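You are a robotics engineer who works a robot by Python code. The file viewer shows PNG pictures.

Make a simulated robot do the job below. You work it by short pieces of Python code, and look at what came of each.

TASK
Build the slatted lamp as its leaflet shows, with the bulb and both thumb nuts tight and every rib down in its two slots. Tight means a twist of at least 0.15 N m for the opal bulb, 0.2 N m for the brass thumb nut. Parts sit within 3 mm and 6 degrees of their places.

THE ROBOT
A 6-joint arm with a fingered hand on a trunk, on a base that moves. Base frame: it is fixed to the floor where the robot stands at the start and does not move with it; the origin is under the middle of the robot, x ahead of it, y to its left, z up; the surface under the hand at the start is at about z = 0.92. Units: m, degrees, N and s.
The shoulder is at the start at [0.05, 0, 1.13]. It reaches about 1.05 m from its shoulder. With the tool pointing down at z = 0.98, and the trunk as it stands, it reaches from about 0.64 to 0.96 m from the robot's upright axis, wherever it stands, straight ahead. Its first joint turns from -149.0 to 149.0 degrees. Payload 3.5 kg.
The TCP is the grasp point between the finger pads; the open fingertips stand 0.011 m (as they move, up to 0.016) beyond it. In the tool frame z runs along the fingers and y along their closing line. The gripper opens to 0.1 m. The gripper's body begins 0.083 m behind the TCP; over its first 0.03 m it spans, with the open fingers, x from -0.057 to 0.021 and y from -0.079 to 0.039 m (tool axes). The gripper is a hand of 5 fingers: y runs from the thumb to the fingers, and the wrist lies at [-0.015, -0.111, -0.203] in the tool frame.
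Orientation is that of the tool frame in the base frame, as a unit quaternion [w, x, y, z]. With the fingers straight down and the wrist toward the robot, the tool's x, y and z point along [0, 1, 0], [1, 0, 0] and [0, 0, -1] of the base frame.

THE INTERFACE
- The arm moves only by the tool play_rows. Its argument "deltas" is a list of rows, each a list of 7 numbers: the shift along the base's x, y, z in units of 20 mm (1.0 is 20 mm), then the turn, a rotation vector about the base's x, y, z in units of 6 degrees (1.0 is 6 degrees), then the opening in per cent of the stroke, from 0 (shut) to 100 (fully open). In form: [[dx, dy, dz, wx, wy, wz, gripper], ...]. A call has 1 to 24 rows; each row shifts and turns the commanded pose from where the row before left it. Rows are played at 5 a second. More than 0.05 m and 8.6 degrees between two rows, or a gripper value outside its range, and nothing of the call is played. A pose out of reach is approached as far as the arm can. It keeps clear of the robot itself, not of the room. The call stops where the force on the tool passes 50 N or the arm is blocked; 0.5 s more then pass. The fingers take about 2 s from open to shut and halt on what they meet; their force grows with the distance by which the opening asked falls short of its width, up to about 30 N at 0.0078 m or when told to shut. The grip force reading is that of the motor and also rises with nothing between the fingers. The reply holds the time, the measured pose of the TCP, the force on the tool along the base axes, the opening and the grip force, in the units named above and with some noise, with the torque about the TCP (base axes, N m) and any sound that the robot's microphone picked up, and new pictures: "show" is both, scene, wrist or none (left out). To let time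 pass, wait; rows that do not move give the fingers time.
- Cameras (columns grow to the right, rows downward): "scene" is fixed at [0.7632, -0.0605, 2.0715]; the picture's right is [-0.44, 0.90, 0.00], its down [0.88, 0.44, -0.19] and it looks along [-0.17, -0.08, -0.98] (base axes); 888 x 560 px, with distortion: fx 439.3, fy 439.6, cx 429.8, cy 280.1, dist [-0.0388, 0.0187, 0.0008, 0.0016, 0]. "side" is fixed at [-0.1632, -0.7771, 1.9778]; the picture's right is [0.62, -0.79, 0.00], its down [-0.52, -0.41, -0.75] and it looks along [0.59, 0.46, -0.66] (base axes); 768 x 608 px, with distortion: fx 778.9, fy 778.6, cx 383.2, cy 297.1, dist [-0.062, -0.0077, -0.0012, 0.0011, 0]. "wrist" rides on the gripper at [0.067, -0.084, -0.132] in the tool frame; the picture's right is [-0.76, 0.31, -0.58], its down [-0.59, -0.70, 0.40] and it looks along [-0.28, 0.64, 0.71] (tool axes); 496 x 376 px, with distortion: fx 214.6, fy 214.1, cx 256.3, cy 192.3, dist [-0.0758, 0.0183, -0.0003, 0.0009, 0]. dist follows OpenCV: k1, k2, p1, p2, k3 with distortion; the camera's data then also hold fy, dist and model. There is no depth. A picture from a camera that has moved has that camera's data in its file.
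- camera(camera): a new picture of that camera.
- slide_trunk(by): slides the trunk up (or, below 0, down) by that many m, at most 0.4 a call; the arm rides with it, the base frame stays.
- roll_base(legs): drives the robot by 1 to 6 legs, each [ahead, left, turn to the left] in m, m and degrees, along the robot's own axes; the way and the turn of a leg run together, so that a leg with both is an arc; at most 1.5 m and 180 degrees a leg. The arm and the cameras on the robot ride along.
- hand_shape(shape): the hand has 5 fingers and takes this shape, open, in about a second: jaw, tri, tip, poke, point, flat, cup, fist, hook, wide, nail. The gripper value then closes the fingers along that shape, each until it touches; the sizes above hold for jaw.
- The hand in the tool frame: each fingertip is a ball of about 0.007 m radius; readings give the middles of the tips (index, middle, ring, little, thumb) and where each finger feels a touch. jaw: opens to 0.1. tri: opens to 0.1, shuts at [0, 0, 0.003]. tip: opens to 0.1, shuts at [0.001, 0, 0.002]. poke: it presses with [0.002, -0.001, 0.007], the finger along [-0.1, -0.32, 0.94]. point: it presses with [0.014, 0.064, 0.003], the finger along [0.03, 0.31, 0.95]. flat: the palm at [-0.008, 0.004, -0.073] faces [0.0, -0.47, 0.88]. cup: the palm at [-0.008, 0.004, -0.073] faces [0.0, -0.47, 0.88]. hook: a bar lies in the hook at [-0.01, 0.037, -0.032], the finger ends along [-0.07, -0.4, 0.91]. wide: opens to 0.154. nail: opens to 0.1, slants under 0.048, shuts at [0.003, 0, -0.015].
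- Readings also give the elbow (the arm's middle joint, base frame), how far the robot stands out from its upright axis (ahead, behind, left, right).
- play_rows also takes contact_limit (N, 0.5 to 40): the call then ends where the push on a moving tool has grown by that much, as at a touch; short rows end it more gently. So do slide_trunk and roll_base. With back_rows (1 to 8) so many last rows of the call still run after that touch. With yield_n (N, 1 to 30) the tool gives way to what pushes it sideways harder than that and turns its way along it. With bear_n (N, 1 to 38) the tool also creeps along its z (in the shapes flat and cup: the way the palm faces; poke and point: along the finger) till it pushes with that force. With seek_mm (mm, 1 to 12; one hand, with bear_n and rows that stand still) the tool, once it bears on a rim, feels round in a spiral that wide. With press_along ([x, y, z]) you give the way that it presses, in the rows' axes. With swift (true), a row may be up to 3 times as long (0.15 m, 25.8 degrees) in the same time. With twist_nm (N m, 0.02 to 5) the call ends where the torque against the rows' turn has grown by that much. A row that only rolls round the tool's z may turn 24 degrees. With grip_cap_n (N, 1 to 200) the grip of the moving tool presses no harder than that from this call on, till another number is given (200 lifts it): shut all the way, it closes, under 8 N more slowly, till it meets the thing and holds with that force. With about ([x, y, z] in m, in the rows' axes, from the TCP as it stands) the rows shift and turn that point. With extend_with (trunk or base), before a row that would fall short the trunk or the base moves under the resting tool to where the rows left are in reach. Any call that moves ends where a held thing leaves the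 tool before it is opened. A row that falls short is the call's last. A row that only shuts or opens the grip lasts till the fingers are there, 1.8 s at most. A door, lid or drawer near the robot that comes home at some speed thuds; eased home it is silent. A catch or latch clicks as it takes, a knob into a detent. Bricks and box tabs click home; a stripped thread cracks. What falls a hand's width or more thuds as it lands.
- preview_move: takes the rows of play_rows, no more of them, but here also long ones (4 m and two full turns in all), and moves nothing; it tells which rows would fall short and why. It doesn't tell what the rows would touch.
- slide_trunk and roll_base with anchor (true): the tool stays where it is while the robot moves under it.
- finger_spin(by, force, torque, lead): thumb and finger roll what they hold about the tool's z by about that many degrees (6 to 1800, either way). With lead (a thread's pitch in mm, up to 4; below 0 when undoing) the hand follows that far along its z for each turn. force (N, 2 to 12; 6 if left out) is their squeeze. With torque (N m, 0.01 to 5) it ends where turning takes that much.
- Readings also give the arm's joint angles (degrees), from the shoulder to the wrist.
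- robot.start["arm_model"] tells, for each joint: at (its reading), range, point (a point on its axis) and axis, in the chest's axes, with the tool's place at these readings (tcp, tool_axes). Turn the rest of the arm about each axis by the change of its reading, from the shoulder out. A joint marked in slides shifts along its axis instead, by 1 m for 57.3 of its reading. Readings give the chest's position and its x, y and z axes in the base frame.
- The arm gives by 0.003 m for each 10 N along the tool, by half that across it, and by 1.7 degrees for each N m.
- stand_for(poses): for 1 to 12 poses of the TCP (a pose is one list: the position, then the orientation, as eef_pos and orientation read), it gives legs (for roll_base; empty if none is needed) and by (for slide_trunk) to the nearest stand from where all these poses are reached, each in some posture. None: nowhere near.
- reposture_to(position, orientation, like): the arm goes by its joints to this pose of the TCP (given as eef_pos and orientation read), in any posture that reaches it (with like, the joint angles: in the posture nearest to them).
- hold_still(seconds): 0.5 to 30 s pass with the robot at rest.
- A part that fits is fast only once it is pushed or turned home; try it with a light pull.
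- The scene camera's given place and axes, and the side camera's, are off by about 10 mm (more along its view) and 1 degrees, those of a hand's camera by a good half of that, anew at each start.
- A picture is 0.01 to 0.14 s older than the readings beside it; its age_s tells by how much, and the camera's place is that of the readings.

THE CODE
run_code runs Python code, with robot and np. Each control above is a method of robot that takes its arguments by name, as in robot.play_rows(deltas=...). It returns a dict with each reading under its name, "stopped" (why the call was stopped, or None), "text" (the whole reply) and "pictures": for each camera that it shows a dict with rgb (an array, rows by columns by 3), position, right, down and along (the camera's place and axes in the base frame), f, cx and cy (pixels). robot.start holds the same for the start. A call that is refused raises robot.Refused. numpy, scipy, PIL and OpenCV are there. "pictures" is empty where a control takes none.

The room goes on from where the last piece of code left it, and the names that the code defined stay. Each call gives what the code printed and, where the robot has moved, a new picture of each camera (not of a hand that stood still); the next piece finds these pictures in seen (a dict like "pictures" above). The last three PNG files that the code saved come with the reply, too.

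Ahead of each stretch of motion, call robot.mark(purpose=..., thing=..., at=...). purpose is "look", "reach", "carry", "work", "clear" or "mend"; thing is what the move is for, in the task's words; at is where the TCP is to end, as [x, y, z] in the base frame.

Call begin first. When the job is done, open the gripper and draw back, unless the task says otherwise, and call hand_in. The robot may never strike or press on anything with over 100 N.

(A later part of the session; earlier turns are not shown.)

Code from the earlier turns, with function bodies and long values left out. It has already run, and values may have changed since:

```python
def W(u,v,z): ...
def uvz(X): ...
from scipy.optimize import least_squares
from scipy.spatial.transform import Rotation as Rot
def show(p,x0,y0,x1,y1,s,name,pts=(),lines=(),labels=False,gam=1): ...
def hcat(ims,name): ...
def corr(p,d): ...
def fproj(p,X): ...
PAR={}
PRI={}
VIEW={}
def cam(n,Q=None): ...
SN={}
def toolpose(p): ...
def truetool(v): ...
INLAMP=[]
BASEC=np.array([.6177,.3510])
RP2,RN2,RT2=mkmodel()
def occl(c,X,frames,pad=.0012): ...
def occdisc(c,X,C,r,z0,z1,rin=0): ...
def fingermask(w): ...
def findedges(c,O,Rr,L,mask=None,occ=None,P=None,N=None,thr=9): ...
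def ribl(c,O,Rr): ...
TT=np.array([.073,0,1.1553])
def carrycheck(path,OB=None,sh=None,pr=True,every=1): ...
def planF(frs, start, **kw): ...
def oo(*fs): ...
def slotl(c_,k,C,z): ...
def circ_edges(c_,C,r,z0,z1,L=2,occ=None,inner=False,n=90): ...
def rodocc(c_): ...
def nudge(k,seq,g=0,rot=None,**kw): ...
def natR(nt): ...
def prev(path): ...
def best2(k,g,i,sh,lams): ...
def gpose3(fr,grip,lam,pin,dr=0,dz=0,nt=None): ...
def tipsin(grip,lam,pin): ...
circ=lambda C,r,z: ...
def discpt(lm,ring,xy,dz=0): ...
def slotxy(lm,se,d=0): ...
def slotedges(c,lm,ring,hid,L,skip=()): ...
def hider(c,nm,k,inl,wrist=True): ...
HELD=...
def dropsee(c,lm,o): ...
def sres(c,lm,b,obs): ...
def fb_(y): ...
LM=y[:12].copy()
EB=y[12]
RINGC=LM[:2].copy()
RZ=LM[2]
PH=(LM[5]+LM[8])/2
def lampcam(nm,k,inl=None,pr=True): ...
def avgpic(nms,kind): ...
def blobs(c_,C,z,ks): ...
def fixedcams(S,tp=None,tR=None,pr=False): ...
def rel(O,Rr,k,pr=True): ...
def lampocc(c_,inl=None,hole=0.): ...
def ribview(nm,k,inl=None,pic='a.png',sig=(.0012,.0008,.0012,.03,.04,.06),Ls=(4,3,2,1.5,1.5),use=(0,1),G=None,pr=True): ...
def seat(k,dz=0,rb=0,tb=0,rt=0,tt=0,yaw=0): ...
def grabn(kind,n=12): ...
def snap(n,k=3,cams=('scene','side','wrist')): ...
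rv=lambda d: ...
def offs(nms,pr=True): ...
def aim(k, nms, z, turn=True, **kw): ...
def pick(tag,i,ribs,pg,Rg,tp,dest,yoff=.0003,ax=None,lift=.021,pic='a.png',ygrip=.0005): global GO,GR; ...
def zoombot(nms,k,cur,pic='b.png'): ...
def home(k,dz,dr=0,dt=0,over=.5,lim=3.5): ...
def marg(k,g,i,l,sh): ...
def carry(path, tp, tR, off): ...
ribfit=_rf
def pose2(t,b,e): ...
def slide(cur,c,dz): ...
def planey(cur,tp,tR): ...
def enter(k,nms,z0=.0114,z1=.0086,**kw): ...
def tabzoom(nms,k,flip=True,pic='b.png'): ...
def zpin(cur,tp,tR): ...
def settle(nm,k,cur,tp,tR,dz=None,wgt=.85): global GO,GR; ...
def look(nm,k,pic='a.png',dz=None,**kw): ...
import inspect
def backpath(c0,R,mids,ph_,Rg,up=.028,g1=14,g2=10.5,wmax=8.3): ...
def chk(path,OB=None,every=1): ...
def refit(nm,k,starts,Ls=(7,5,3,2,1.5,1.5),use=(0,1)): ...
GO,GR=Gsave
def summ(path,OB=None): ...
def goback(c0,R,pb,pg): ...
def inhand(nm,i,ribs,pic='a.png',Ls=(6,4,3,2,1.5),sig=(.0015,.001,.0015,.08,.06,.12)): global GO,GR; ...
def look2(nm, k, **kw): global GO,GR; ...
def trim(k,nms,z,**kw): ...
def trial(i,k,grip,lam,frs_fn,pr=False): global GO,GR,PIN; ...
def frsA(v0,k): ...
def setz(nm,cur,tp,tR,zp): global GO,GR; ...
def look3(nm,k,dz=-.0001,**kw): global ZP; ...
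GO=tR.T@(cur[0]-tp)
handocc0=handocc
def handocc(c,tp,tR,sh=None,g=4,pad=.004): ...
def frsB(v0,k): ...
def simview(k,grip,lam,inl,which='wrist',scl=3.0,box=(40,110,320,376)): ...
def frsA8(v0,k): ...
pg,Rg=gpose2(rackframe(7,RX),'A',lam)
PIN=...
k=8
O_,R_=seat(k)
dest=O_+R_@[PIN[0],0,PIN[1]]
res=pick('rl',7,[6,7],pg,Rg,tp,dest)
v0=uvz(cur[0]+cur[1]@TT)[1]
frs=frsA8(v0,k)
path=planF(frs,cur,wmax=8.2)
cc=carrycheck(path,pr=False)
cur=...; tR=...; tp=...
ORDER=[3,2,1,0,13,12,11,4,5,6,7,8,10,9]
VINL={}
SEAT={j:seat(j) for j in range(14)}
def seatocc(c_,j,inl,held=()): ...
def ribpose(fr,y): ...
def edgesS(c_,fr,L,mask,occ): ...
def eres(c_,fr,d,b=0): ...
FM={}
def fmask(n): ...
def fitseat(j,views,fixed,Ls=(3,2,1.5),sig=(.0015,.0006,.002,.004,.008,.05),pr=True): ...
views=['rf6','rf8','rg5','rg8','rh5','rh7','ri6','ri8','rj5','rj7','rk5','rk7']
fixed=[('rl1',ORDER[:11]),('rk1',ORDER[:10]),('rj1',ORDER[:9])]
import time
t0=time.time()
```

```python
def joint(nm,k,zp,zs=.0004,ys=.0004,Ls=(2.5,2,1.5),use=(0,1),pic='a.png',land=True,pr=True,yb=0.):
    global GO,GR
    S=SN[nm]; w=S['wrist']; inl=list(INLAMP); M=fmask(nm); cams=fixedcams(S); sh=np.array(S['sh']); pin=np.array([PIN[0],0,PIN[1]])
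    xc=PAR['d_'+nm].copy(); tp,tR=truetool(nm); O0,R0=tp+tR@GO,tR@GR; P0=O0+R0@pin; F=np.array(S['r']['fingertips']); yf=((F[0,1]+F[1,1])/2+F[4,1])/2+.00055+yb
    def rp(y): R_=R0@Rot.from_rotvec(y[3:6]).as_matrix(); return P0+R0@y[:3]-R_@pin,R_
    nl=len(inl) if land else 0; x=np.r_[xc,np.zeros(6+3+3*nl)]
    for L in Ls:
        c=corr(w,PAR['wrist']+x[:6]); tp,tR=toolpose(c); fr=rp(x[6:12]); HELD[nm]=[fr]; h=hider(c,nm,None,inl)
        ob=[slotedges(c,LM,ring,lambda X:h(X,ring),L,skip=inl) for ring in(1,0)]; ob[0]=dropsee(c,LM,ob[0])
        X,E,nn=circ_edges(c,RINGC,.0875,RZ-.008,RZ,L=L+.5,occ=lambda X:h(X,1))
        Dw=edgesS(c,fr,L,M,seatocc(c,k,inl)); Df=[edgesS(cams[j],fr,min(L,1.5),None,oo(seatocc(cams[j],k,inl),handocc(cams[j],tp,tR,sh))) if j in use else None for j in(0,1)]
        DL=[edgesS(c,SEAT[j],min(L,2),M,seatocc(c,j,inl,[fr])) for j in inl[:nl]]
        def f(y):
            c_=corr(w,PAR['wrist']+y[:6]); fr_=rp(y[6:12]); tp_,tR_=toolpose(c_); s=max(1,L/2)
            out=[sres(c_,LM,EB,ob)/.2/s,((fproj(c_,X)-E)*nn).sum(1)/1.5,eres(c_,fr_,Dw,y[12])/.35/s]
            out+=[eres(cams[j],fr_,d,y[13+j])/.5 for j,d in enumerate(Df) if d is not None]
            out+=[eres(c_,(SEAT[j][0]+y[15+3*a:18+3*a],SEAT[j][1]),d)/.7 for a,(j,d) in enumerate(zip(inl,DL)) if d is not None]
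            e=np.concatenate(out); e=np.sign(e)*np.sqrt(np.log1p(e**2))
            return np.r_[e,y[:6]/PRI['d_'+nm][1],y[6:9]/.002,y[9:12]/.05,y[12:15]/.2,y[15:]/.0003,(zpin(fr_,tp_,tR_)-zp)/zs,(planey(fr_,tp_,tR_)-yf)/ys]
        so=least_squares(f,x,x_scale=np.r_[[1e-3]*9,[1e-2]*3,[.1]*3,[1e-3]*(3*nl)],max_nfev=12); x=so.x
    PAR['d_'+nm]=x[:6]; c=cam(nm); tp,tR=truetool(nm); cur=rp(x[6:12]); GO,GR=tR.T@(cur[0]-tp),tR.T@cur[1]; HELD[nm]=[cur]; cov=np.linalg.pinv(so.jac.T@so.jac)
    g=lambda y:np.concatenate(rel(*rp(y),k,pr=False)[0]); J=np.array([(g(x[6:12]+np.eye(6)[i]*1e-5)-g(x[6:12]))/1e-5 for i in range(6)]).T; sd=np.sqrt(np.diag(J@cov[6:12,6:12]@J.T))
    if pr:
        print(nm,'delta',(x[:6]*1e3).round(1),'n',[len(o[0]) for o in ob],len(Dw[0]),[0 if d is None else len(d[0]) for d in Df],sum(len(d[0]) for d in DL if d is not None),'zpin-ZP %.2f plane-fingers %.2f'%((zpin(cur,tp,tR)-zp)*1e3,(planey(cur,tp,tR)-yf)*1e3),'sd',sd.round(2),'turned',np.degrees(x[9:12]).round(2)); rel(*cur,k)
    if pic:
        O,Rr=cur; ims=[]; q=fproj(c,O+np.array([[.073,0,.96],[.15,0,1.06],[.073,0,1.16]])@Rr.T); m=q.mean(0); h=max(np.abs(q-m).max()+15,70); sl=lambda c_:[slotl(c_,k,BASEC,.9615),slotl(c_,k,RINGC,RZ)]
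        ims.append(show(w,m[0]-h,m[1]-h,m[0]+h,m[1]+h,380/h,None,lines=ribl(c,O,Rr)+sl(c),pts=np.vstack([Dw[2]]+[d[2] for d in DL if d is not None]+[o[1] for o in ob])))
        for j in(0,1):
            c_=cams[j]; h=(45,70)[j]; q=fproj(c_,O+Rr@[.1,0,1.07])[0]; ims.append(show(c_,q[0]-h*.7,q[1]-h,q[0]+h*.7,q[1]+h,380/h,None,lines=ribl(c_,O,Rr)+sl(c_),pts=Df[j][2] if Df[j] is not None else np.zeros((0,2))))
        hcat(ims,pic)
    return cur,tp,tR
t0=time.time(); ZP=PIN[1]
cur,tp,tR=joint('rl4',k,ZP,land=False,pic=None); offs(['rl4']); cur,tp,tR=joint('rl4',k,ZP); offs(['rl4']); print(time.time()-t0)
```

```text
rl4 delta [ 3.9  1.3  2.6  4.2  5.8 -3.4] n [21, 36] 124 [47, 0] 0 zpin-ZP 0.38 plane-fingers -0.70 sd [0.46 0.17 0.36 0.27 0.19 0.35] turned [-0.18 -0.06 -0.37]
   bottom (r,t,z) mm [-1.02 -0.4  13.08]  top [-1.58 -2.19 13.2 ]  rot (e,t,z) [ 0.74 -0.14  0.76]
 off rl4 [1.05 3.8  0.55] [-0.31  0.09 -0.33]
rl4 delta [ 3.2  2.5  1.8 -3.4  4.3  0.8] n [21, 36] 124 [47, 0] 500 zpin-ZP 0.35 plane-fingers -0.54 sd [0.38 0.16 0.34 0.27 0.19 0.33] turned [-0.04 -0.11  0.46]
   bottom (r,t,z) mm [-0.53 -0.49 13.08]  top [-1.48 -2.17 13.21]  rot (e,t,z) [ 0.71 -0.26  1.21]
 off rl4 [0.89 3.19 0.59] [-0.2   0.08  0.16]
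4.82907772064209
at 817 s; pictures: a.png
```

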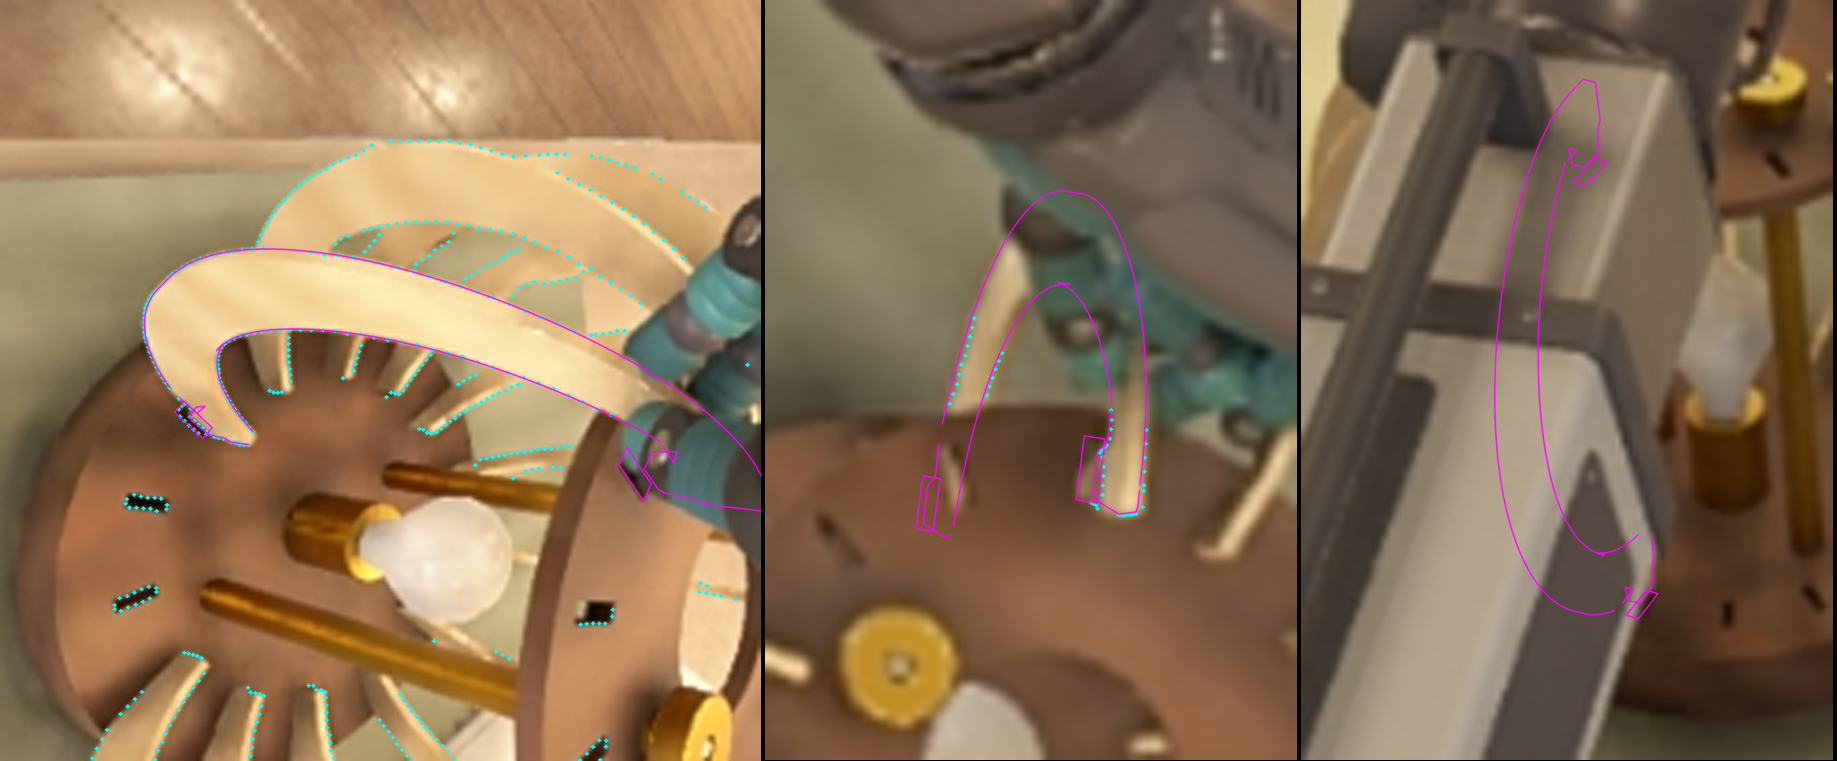

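```python
def lookj(nm,k,zp,**kw):
    snap(nm); lampcam(nm,k,INLAMP,False); ribview(nm,k,pic=None,pr=False) if False else None
    global GO,GR
    c=cam(nm); tp,tR=truetool(nm); O,Rr,_=ribfit(c,tp+tR@GO,tR@GR,PIN,Ls=(5,3,2,1.5),sig=(.0005,.0004,.0005,.04,.04,.06),mask=fmask(nm),occ=seatocc(c,k,INLAMP),pr=False)
    print(' prior',end=''); rel(tp+tR@GO,tR@GR,k); GO,GR=tR.T@(O-tp),tR.T@Rr
    out=joint(nm,k,zp,**kw); offs([nm]); return out
r=trim(k,['rl4'],.0116,tt=-.3,tb=.05,rb=.3)
cur,tp,tR=lookj('rl5',k,ZP)
```

```text
off rl4 [0.89 3.19 0.59] [-0.2   0.08  0.16]
move [ 1.52  1.47 -1.55] [-0.39  0.2  -1.21]
t 818.1 uvz [0.533  0.293  1.1738] ori [126.6   -1.19 -30.22] F [ 0.7 -0.4  0.8] T [-0.01  0.01 -0.02] w 0.0 gf 11.7 q [-25.6, 106.4, 0.0, 3.4, 33.0, -74.4, -91.7]  
  > mean force: [-0.04, -0.22, 0.01]
  > touch: [[0.0087, 0.0003, 0.0021], [-0.0091, -0.0006, 0.004], -, -, [-0.0001, -0.004, 0.0017]]
  > joints allow a turn about the tool's z of: [30.0, -100.0]
   err mm [-0.9 -0.1  0.5]
 prior   bottom (r,t,z) mm [ 0.84  0.88 12.43]  top [ 1.48  0.67 12.57]  rot (e,t,z) [ 0.28  0.22 -0.24]
rl5 delta [ 2.1  1.   2.2 -2.5  3.8  3.9] n [21, 28] 126 [41, 0] 502 zpin-ZP 0.30 plane-fingers -1.20 sd [0.43 0.16 0.34 0.47 0.22 0.34] turned [-0.23  0.77  0.24]
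   bottom (r,t,z) mm [ 0.54  3.82 12.61]  top [ 3.62  1.17 12.7 ]  rot (e,t,z) [1.   0.94 0.66]
 off rl5 [0.48 2.04 1.06] [-0.06 -0.04  0.01]
at 818 s; pictures: scene, wrist, side, a.png
```

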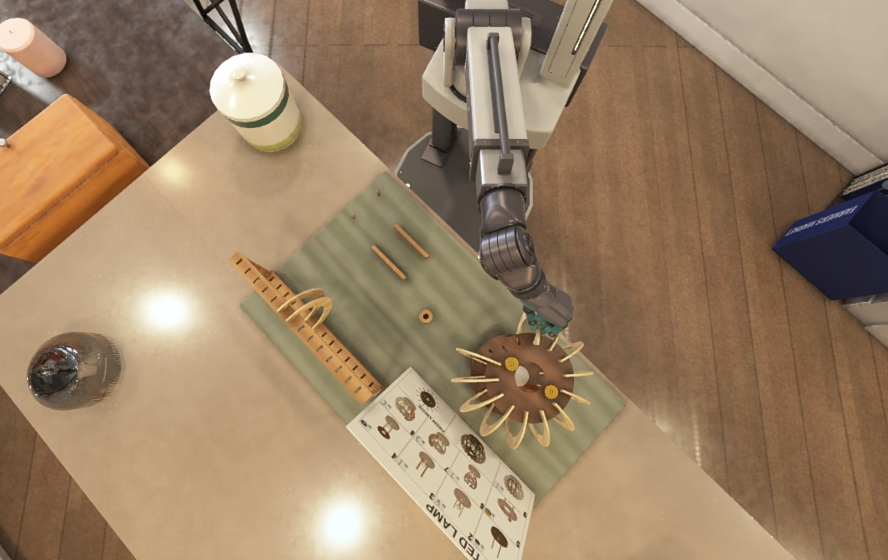

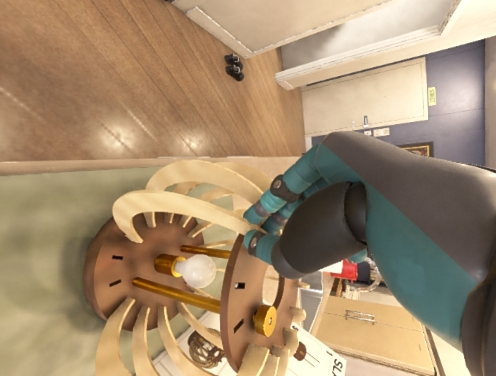

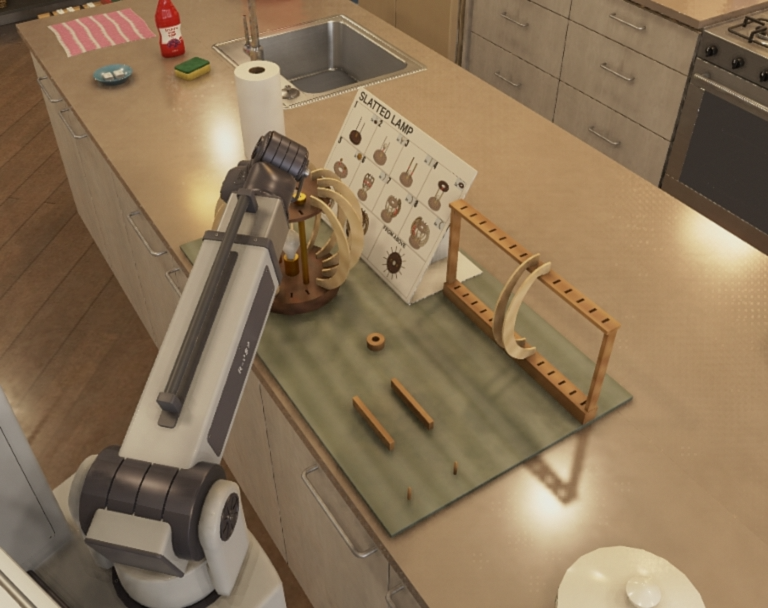

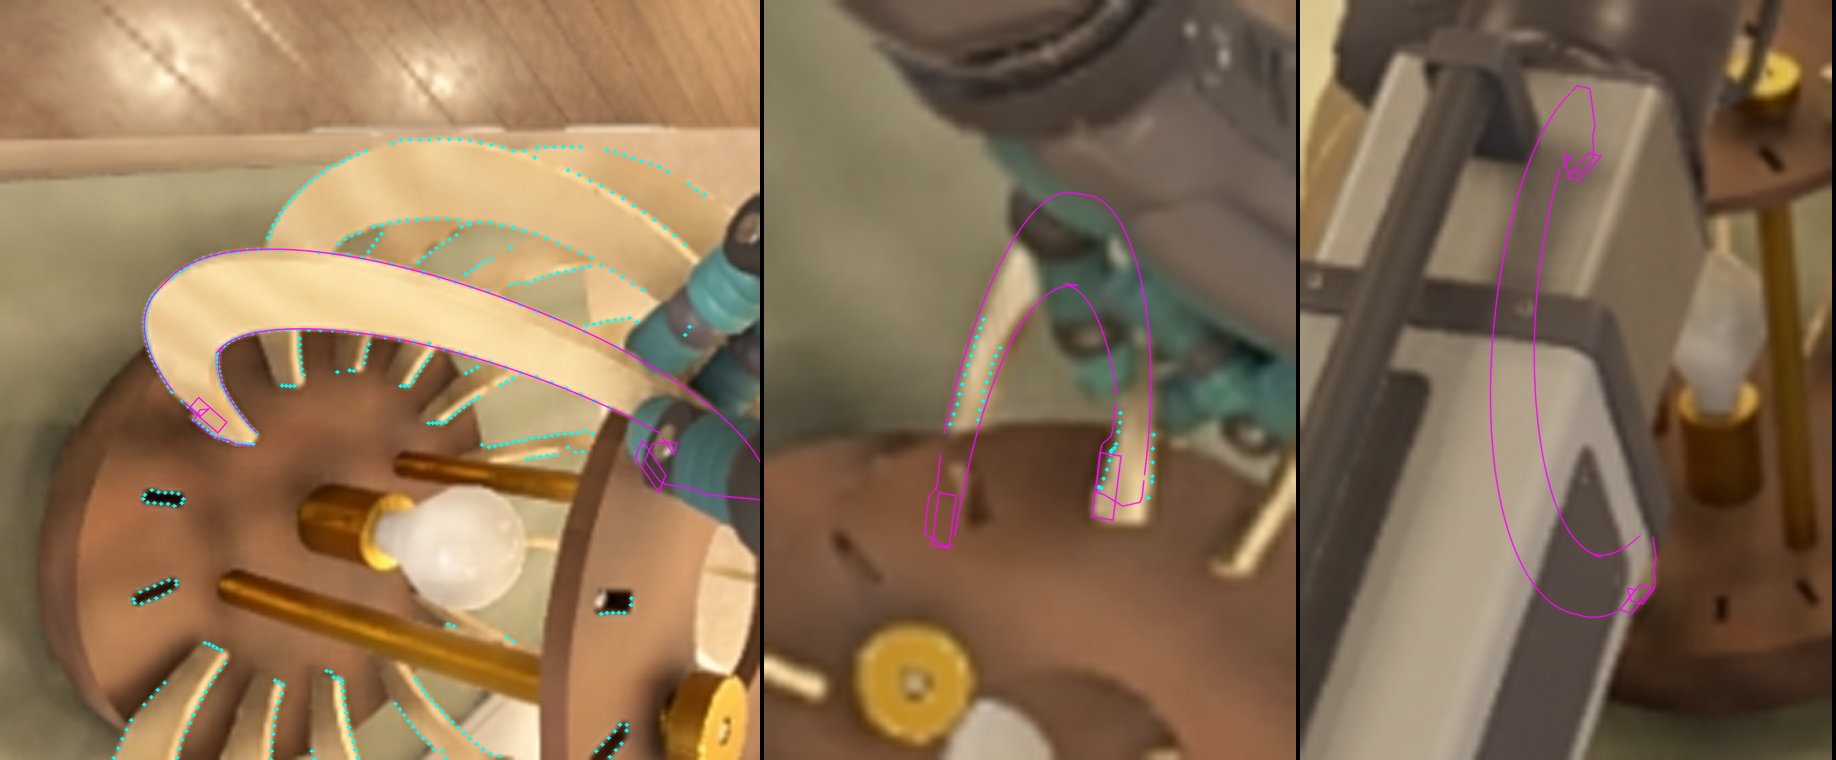

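```python
tp4,tR4=truetool('rl4'); f4=HELD['rl4'][0]; G4=(tR4.T@(f4[0]-tp4),tR4.T@f4[1]); print('pin in tool rl4',((G4[0]+G4[1]@pin0)*1e3).round(1) if (pin0:=np.array([PIN[0],0,PIN[1]])) is not None else '', 'now',((GO+GR@pin0)*1e3).round(1))
GO,GR=G4[0].copy(),G4[1].copy()
cur,tp,tR=joint('rl5',k,ZP,Ls=(4,3,2,1.5,1.5)); offs(['rl5']); print(((GO+GR@pin0)*1e3).round(1))
```

```text
pin in tool rl4 [ 0.5 -1.6  3.1] now [ 3.  -2.4  1.7]
rl5 delta [ 2.3  1.1  2.4 -2.5  4.3  3.4] n [21, 28] 126 [49, 0] 500 zpin-ZP 0.28 plane-fingers -0.78 sd [0.42 0.16 0.34 0.47 0.22 0.35] turned [0.83 0.15 0.59]
   bottom (r,t,z) mm [ 1.27  3.78 12.28]  top [ 2.11  0.78 12.38]  rot (e,t,z) [1.1  0.27 0.43]
 off rl5 [0.64 2.24 0.98] [-0.09 -0.01 -0.01]
[ 1.7 -2.   2.3]
at 818 s; pictures: a.png
```

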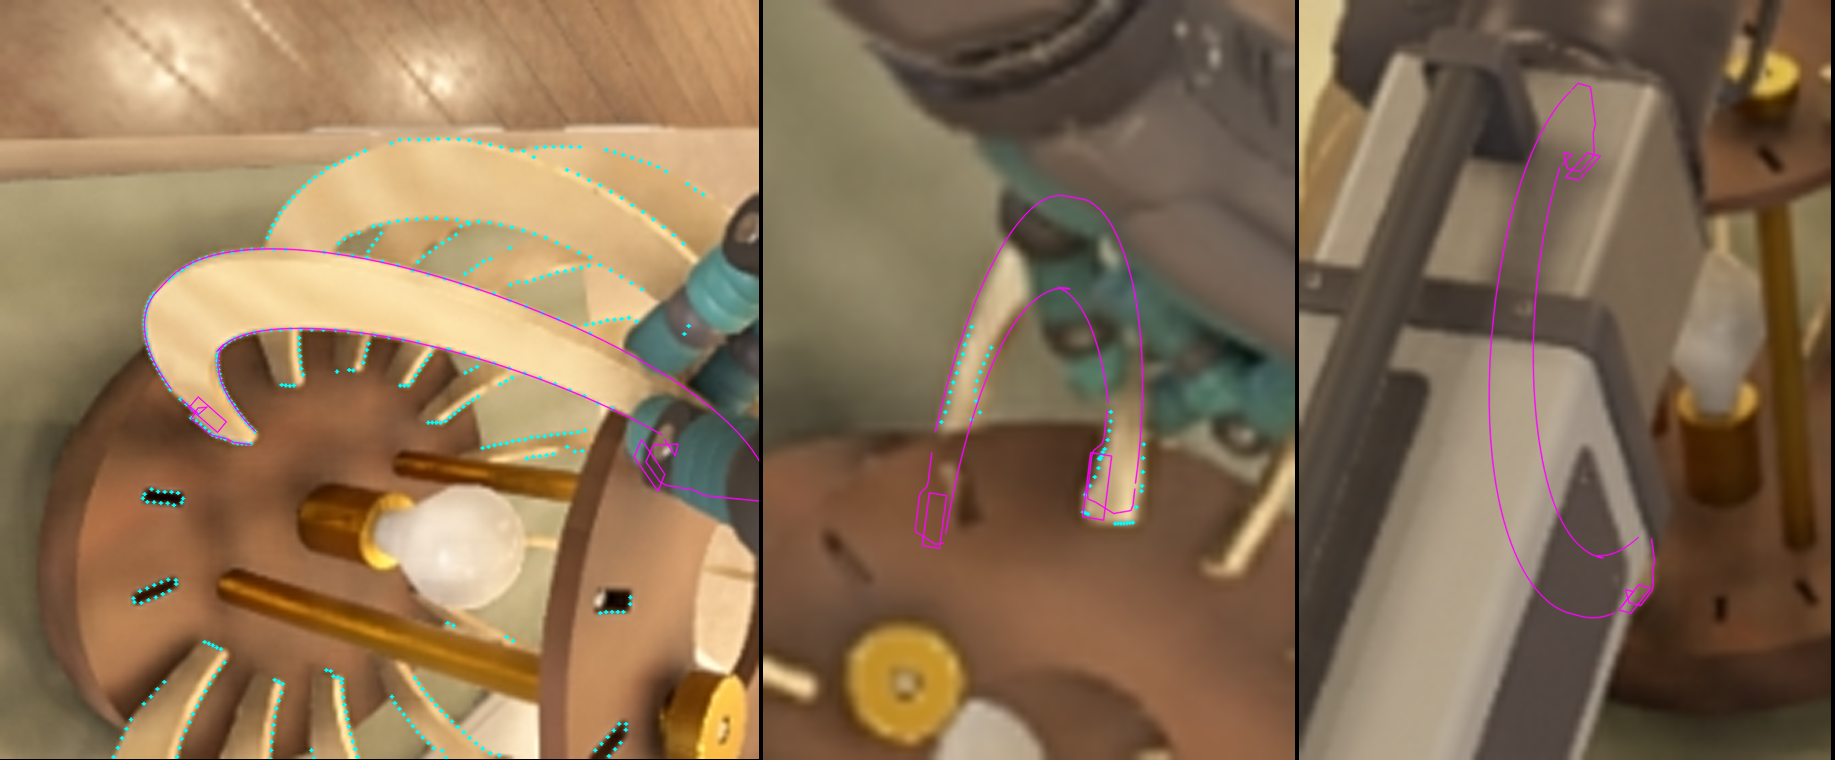

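```python
src=inspect.getsource(joint)
src=src.replace("pr=True,yb=0.):","pr=True,yb=0.,px=None,xs=.0004,sw=.6):").replace("eres(c_,fr_,Dw,y[12])/.35/s","eres(c_,fr_,Dw,y[12])/sw/s").replace("(planey(fr_,tp_,tR_)-yf)/ys]","(planey(fr_,tp_,tR_)-yf)/ys,0 if px is None else (xpin(fr_,tp_,tR_)-px)/xs]").replace("'zpin-ZP %.2f plane-fingers %.2f'%((zpin(cur,tp,tR)-zp)*1e3,","'xpin %.2f zpin-ZP %.2f plane-fingers %.2f'%((xpin(cur,tp,tR)-PIN[0])*1e3,(zpin(cur,tp,tR)-zp)*1e3,")
def xpin(cur,tp,tR): return (cur[1].T@(tp+tR@[0,0,.003]-cur[0]))[0]
exec(src); JSRC=src
GO,GR=G4[0].copy(),G4[1].copy(); PX=PIN[0]-.0002
cur,tp,tR=joint('rl4',k,ZP,px=PX,pic=None,zs=.0003,ys=.0003); offs(['rl4'])
cur,tp,tR=joint('rl5',k,ZP,Ls=(4,3,2,1.5),px=PX,zs=.0003,ys=.0003); offs(['rl5']); print(((GO+GR@pin0)*1e3).round(1),GR[:,1].round(3))
```

```text
rl4 delta [ 3.   2.3  1.5 -3.4  3.6  1.4] n [21, 36] 122 [46, 0] 499 xpin 0.60 zpin-ZP 0.59 plane-fingers -1.83 sd [0.35 0.19 0.29 0.26 0.27 0.28] turned [-0.55 -0.37 -1.29]
   bottom (r,t,z) mm [ 0.22 -0.51 12.79]  top [-1.99 -0.33 12.92]  rot (e,t,z) [ 0.16 -0.62 -0.08]
 off rl4 [0.7  2.92 0.71] [-0.16  0.05  0.18]
rl5 delta [ 2.2  1.1  2.3 -2.7  4.3  3.7] n [21, 28] 115 [42, 0] 506 xpin 1.12 zpin-ZP 0.83 plane-fingers -2.47 sd [0.35 0.21 0.28 0.28 0.3  0.28] turned [ 0.64 -0.6   0.15]
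   bottom (r,t,z) mm [ 2.95  3.59 11.18]  top [-0.33  3.12 11.29]  rot (e,t,z) [ 0.36 -0.93 -1.32]
 off rl5 [0.6  2.17 0.99] [-0.08 -0.02  0.01]
[-0.4 -3.8  4.2] [ 0.046 -0.999 -0.012]
at 818 s; pictures: a.png
```

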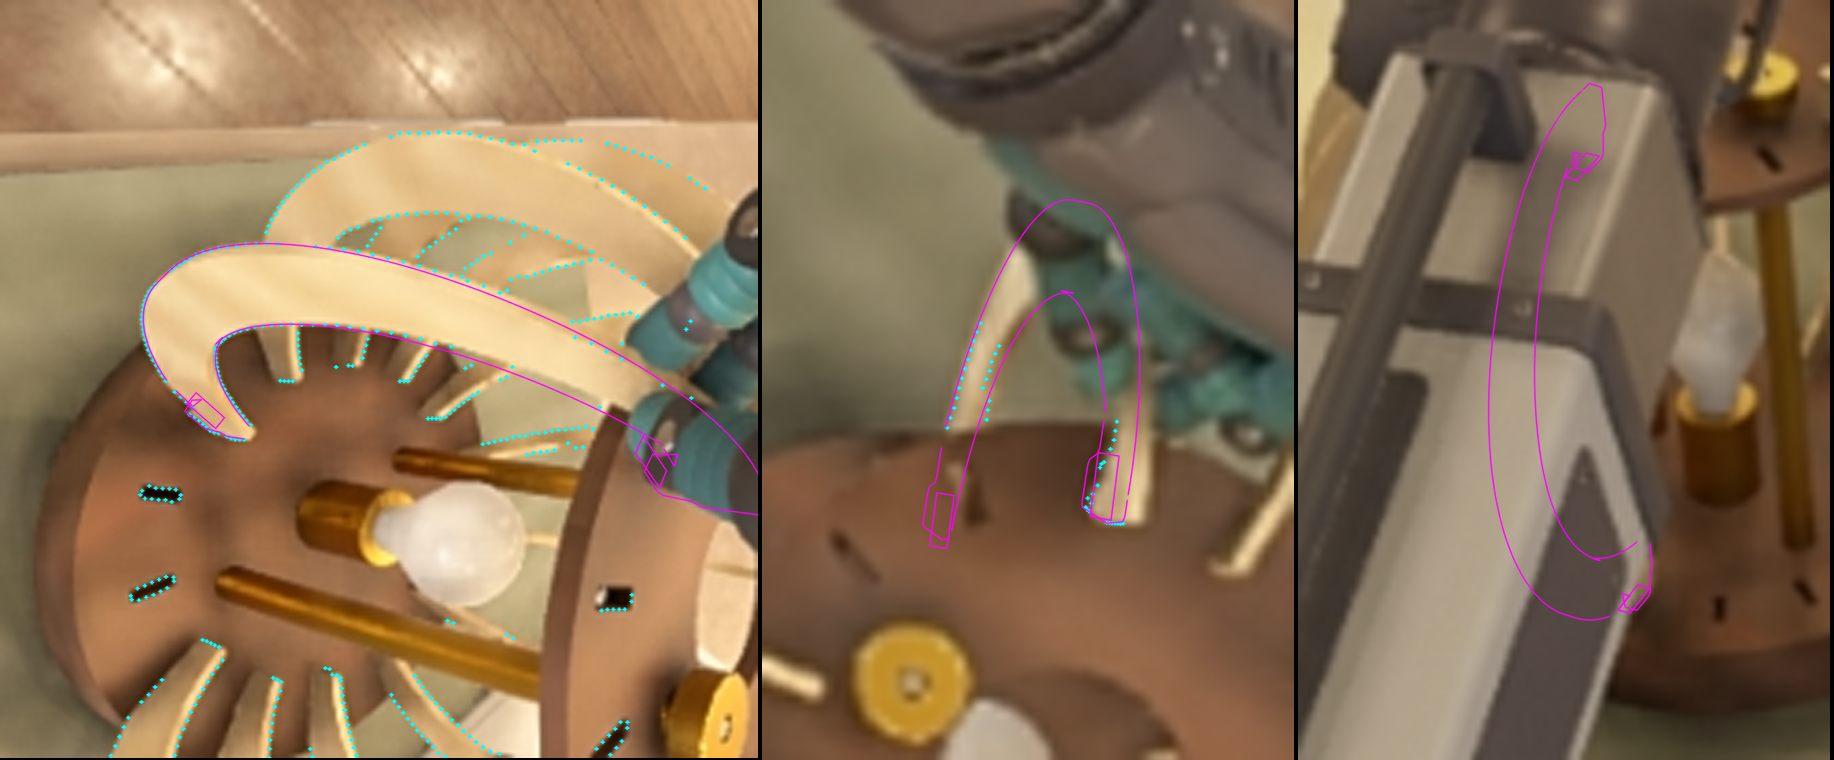

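```python
src=JSRC.replace("max_nfev=12); x=so.x","max_nfev=40); DBG and print('L',L,'cost %.1f -> %.1f'%(.5*(f(x)**2).sum(),so.cost),so.status,so.nfev,so.fun[-3:].round(1),so.x[12:15].round(2)); x=so.x")
DBG=True; exec(src); JSRC=src
GO,GR=G4[0].copy(),G4[1].copy(); print(((GO+GR@pin0)*1e3).round(1),GR[:,1].round(3))
cur,tp,tR=joint('rl4',k,ZP,px=PX,pic=None,zs=.0003,ys=.0003); offs(['rl4'])
```

```text
[ 0.5 -1.6  3.1] [ 0.03  -1.    -0.001]
L 2.5 cost 152.7 -> 129.5 2 15 [-1.5  6.  -0.7] [ 0.13 -0.08  0.  ]
L 2 cost 137.7 -> 137.1 2 12 [-1.6  5.5 -1. ] [ 0.14 -0.    0.  ]
L 1.5 cost 114.8 -> 114.6 2 9 [-1.6  5.5 -1. ] [ 0.14 -0.01  0.  ]
rl4 delta [ 3.   2.3  1.5 -3.4  3.6  1.4] n [21, 36] 122 [46, 0] 500 xpin 0.59 zpin-ZP 0.59 plane-fingers -1.83 sd [0.35 0.19 0.29 0.26 0.27 0.28] turned [-0.54 -0.41 -1.3 ]
   bottom (r,t,z) mm [ 0.23 -0.51 12.8 ]  top [-1.97 -0.33 12.93]  rot (e,t,z) [ 0.16 -0.62 -0.07]
 off rl4 [0.7  2.91 0.71] [-0.16  0.05  0.18]
at 818 s; pictures: none, as the robot has not moved
```

```python
src=JSRC.replace("tp_,tR_=toolpose(c_); s=","tp_,tR_=toolpose(corr(w,y[:6])); s=").replace("tp,tR=toolpose(c); fr=rp(x[6:12])","tp,tR=toolpose(corr(w,x[:6])); fr=rp(x[6:12])")
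DBG=False; exec(src); JSRC=src
GO,GR=G4[0].copy(),G4[1].copy()
cur,tp,tR=joint('rl4',k,ZP,px=PX,pic=None); offs(['rl4'])
cur,tp,tR=joint('rl5',k,ZP,Ls=(4,3,2,1.5),px=PX); offs(['rl5']); print(((GO+GR@pin0)*1e3).round(1),GR[:,1].round(3))
```

```text
rl4 delta [ 3.   2.4  1.4 -3.5  3.4  1.4] n [21, 36] 124 [52, 0] 503 xpin 0.20 zpin-ZP 0.31 plane-fingers -0.06 sd [0.37 0.2  0.34 0.23 0.2  0.34] turned [ 0.12 -0.22  0.2 ]
   bottom (r,t,z) mm [-0.12 -0.53 13.18]  top [-1.64 -2.59 13.3 ]  rot (e,t,z) [ 0.82 -0.43  1.42]
 off rl4 [0.7  2.88 0.72] [-0.15  0.05  0.18]
rl5 delta [ 2.2  1.1  2.3 -2.6  4.   3.5] n [21, 28] 127 [57, 0] 504 xpin 0.32 zpin-ZP 0.10 plane-fingers 0.18 sd [0.38 0.2  0.35 0.26 0.2  0.34] turned [ 0.94 -0.5   0.38]
   bottom (r,t,z) mm [ 2.54  3.76 12.1 ]  top [ 0.29 -0.08 12.18]  rot (e,t,z) [ 1.35 -0.64  0.43]
 off rl5 [0.61 2.16 1.  ] [-0.07 -0.01 -0.  ]
[-0.2 -1.1  3.2] [ 0.011 -1.    -0.012]
at 818 s; pictures: a.png
```

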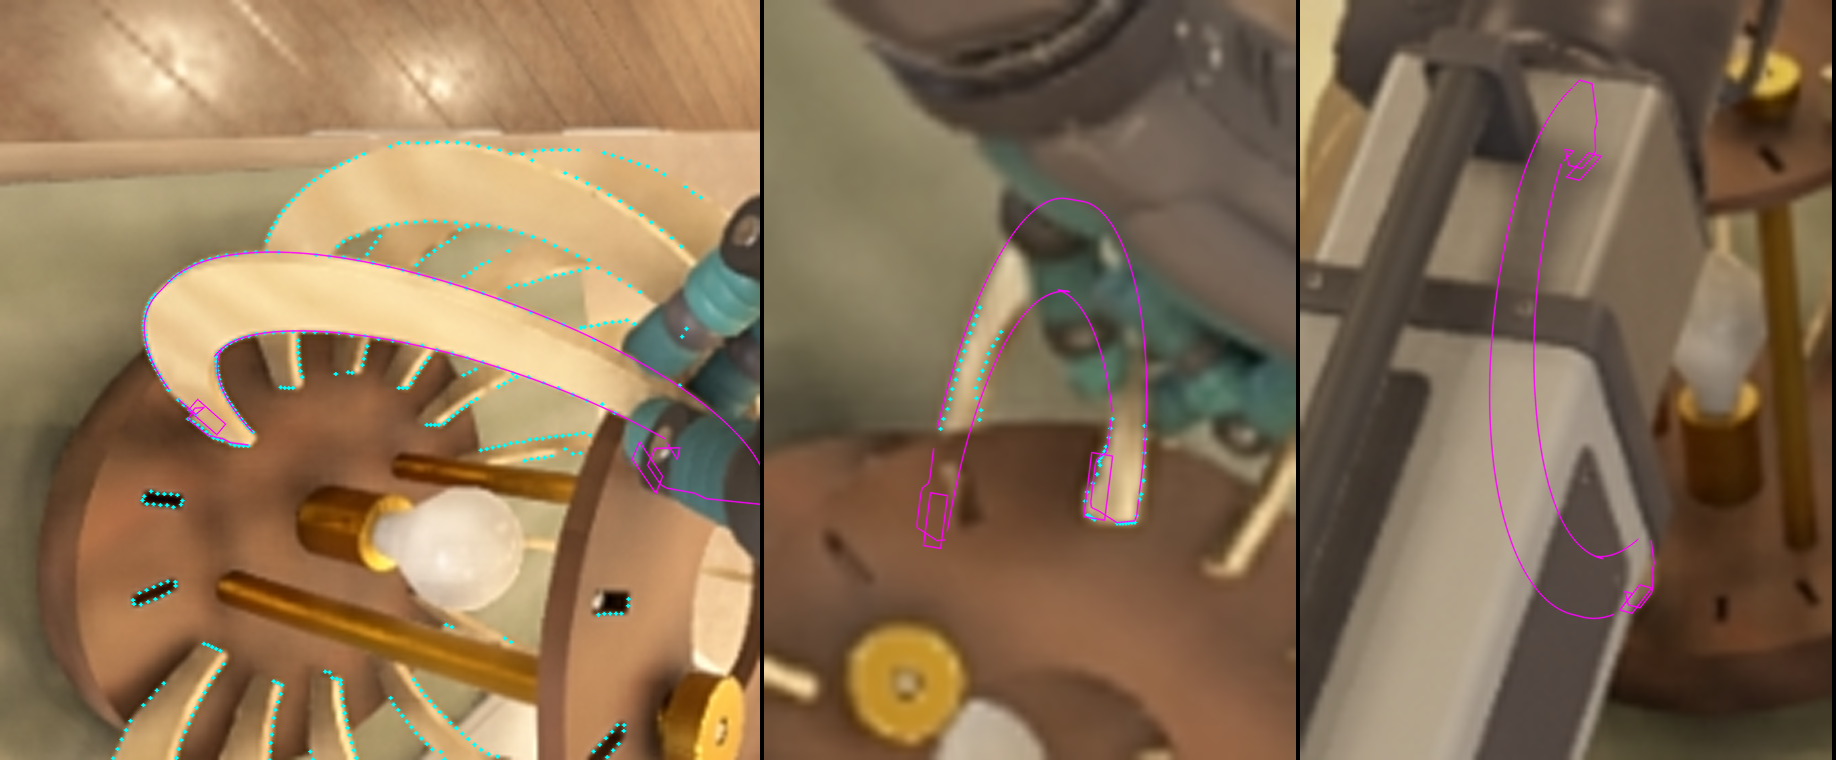

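```python
def lookj(nm,k,zp,Ls=(4,3,2,1.5),**kw):
    snap(nm); lampcam(nm,k,INLAMP,False); tp,tR=truetool(nm); print(' prior',end=''); rel(tp+tR@GO,tR@GR,k)
    out=joint(nm,k,zp,Ls=Ls,**kw); offs([nm]); print(GR[:,1].round(3)); return out
r=trim(k,['rl4','rl5'],.0115,tt=-.25,tb=0,rb=.3)
cur,tp,tR=lookj('rl6',k,ZP,px=PX)
```

```text
off rl4 [0.7  2.88 0.72] [-0.15  0.05  0.18]
 off rl5 [0.61 2.16 1.  ] [-0.07 -0.01 -0.  ]
move [ 0.11  0.25 -0.64] [-1.08  0.63 -0.52]
t 818.8 uvz [0.5333 0.2926 1.1737] ori [125.58  -0.   -30.6 ] F [-0.5 -0.6  0.2] T [ 0.03 -0.01  0.  ] w 0.0 gf 12.1 q [-25.3, 106.2, 0.0, 3.2, 33.9, -73.6, -91.7]  
  > mean force: [0.01, 0.1, -0.2]
  > touch: [[0.0084, 0.0002, 0.0015], [-0.0089, 0.0005, 0.0037], -, -, [0.0005, -0.0046, 0.0022]]
  > joints allow a turn about the tool's z of: [20.0, -100.0]
   err mm [-0.6 -0.2  1. ]
 prior   bottom (r,t,z) mm [ 1.34  1.39 12.11]  top [ 0.53  0.92 12.25]  rot (e,t,z) [ 0.36 -0.21 -0.21]
rl6 delta [ 1.1  0.9  1.6 -1.7  2.9  1.5] n [21, 29] 122 [53, 0] 511 xpin 0.30 zpin-ZP 0.15 plane-fingers 0.19 sd [0.38 0.21 0.34 0.25 0.2  0.34] turned [ 0.04 -0.07  0.15]
   bottom (r,t,z) mm [ 1.18  1.4  11.83]  top [ 0.12  0.8  11.97]  rot (e,t,z) [ 0.39 -0.28 -0.06]
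 off rl6 [1.18 1.72 1.34] [-0.29  0.17  0.  ]
[ 0.011 -1.    -0.012]
at 819 s; pictures: scene, wrist, side, a.png
```

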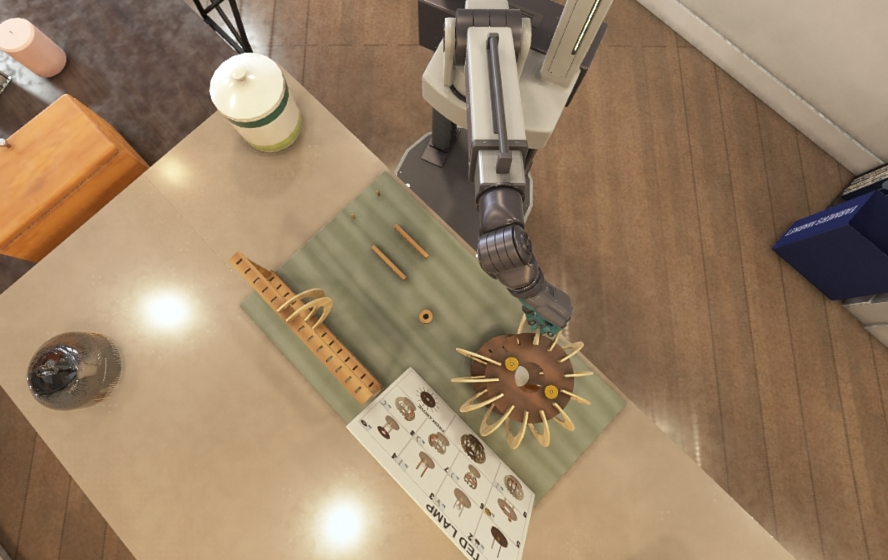

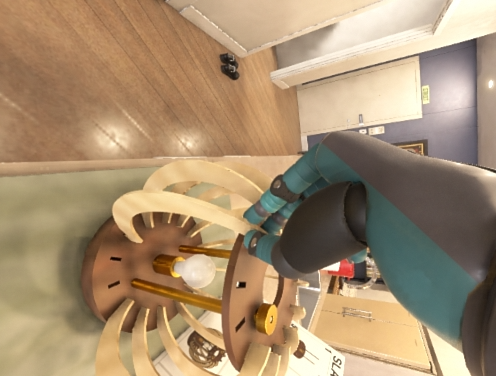

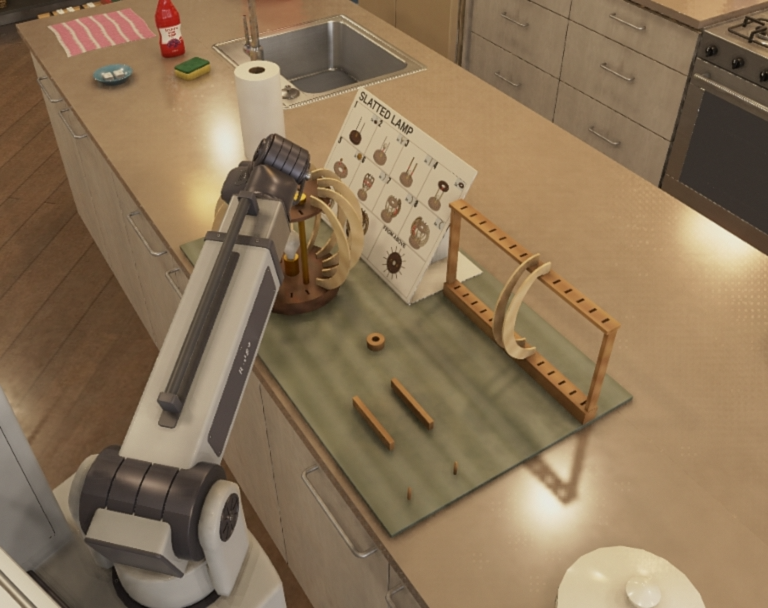

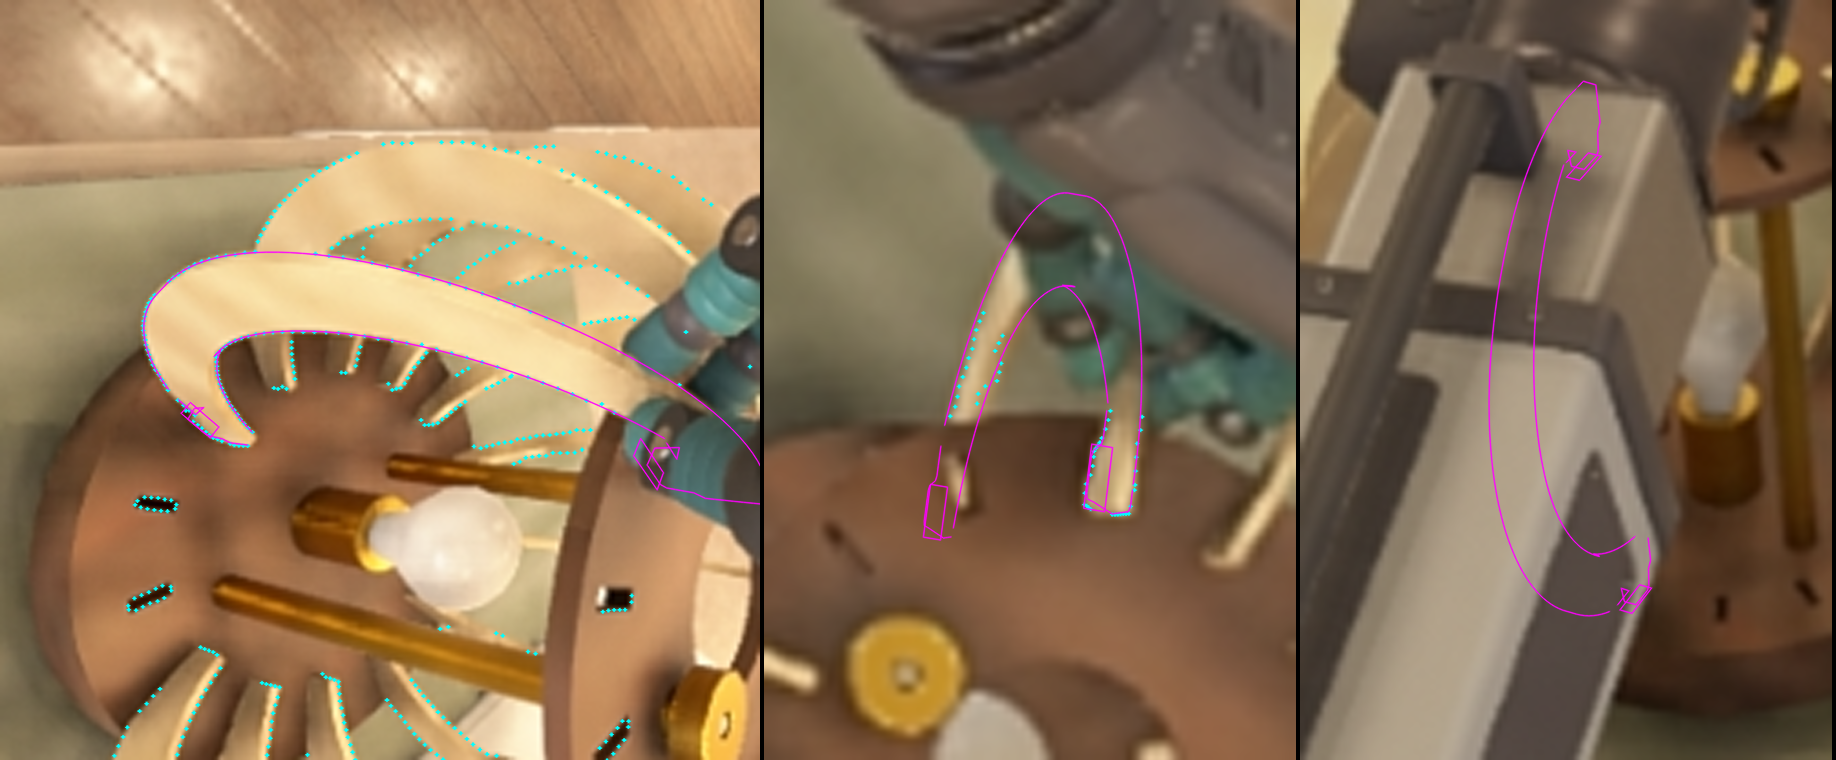

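```python
r=nudge(k,[(-.2,-.8,-.5)]*3)
cur,tp,tR=lookj('rl7',k,ZP,px=PX)
```

```text
t 819.5 uvz [0.5332 0.2939 1.1727] ori [125.58  -0.   -30.6 ] F [ 0.4 -0.6  1. ] T [ 0.01 -0.03 -0.03] w 0.0 gf 11.5 q [-25.4, 106.1, 0.0, 3.2, 33.9, -73.4, -91.8]  
  > mean force: [-0.12, 0.09, -0.76]
  > touch: [[0.0093, 0.0001, 0.0022], [-0.0092, -0.0003, 0.0043], -, -, [0.0, -0.004, 0.0019]]
  > joints allow a turn about the tool's z of: [30.0, -100.0]
   err mm [-0.5  0.3  0.5]
 prior   bottom (r,t,z) mm [ 0.82  0.77 10.75]  top [ 0.14  0.12 10.88]  rot (e,t,z) [ 0.41 -0.17 -0.11]
rl7 delta [ 1.5  1.3  1.6 -3.2  4.1  1.4] n [21, 29] 118 [52, 0] 510 xpin 0.16 zpin-ZP 0.32 plane-fingers 0.18 sd [0.37 0.21 0.34 0.24 0.2  0.34] turned [-0.04  0.02  0.02]
   bottom (r,t,z) mm [ 0.33  0.5  10.36]  top [-0.28 -0.02 10.5 ]  rot (e,t,z) [ 0.37 -0.15 -0.09]
 off rl7 [1.42 1.93 0.48] [-0.28  0.15  0.04]
[ 0.012 -1.    -0.012]
at 820 s; pictures: scene, wrist, side, a.png
```

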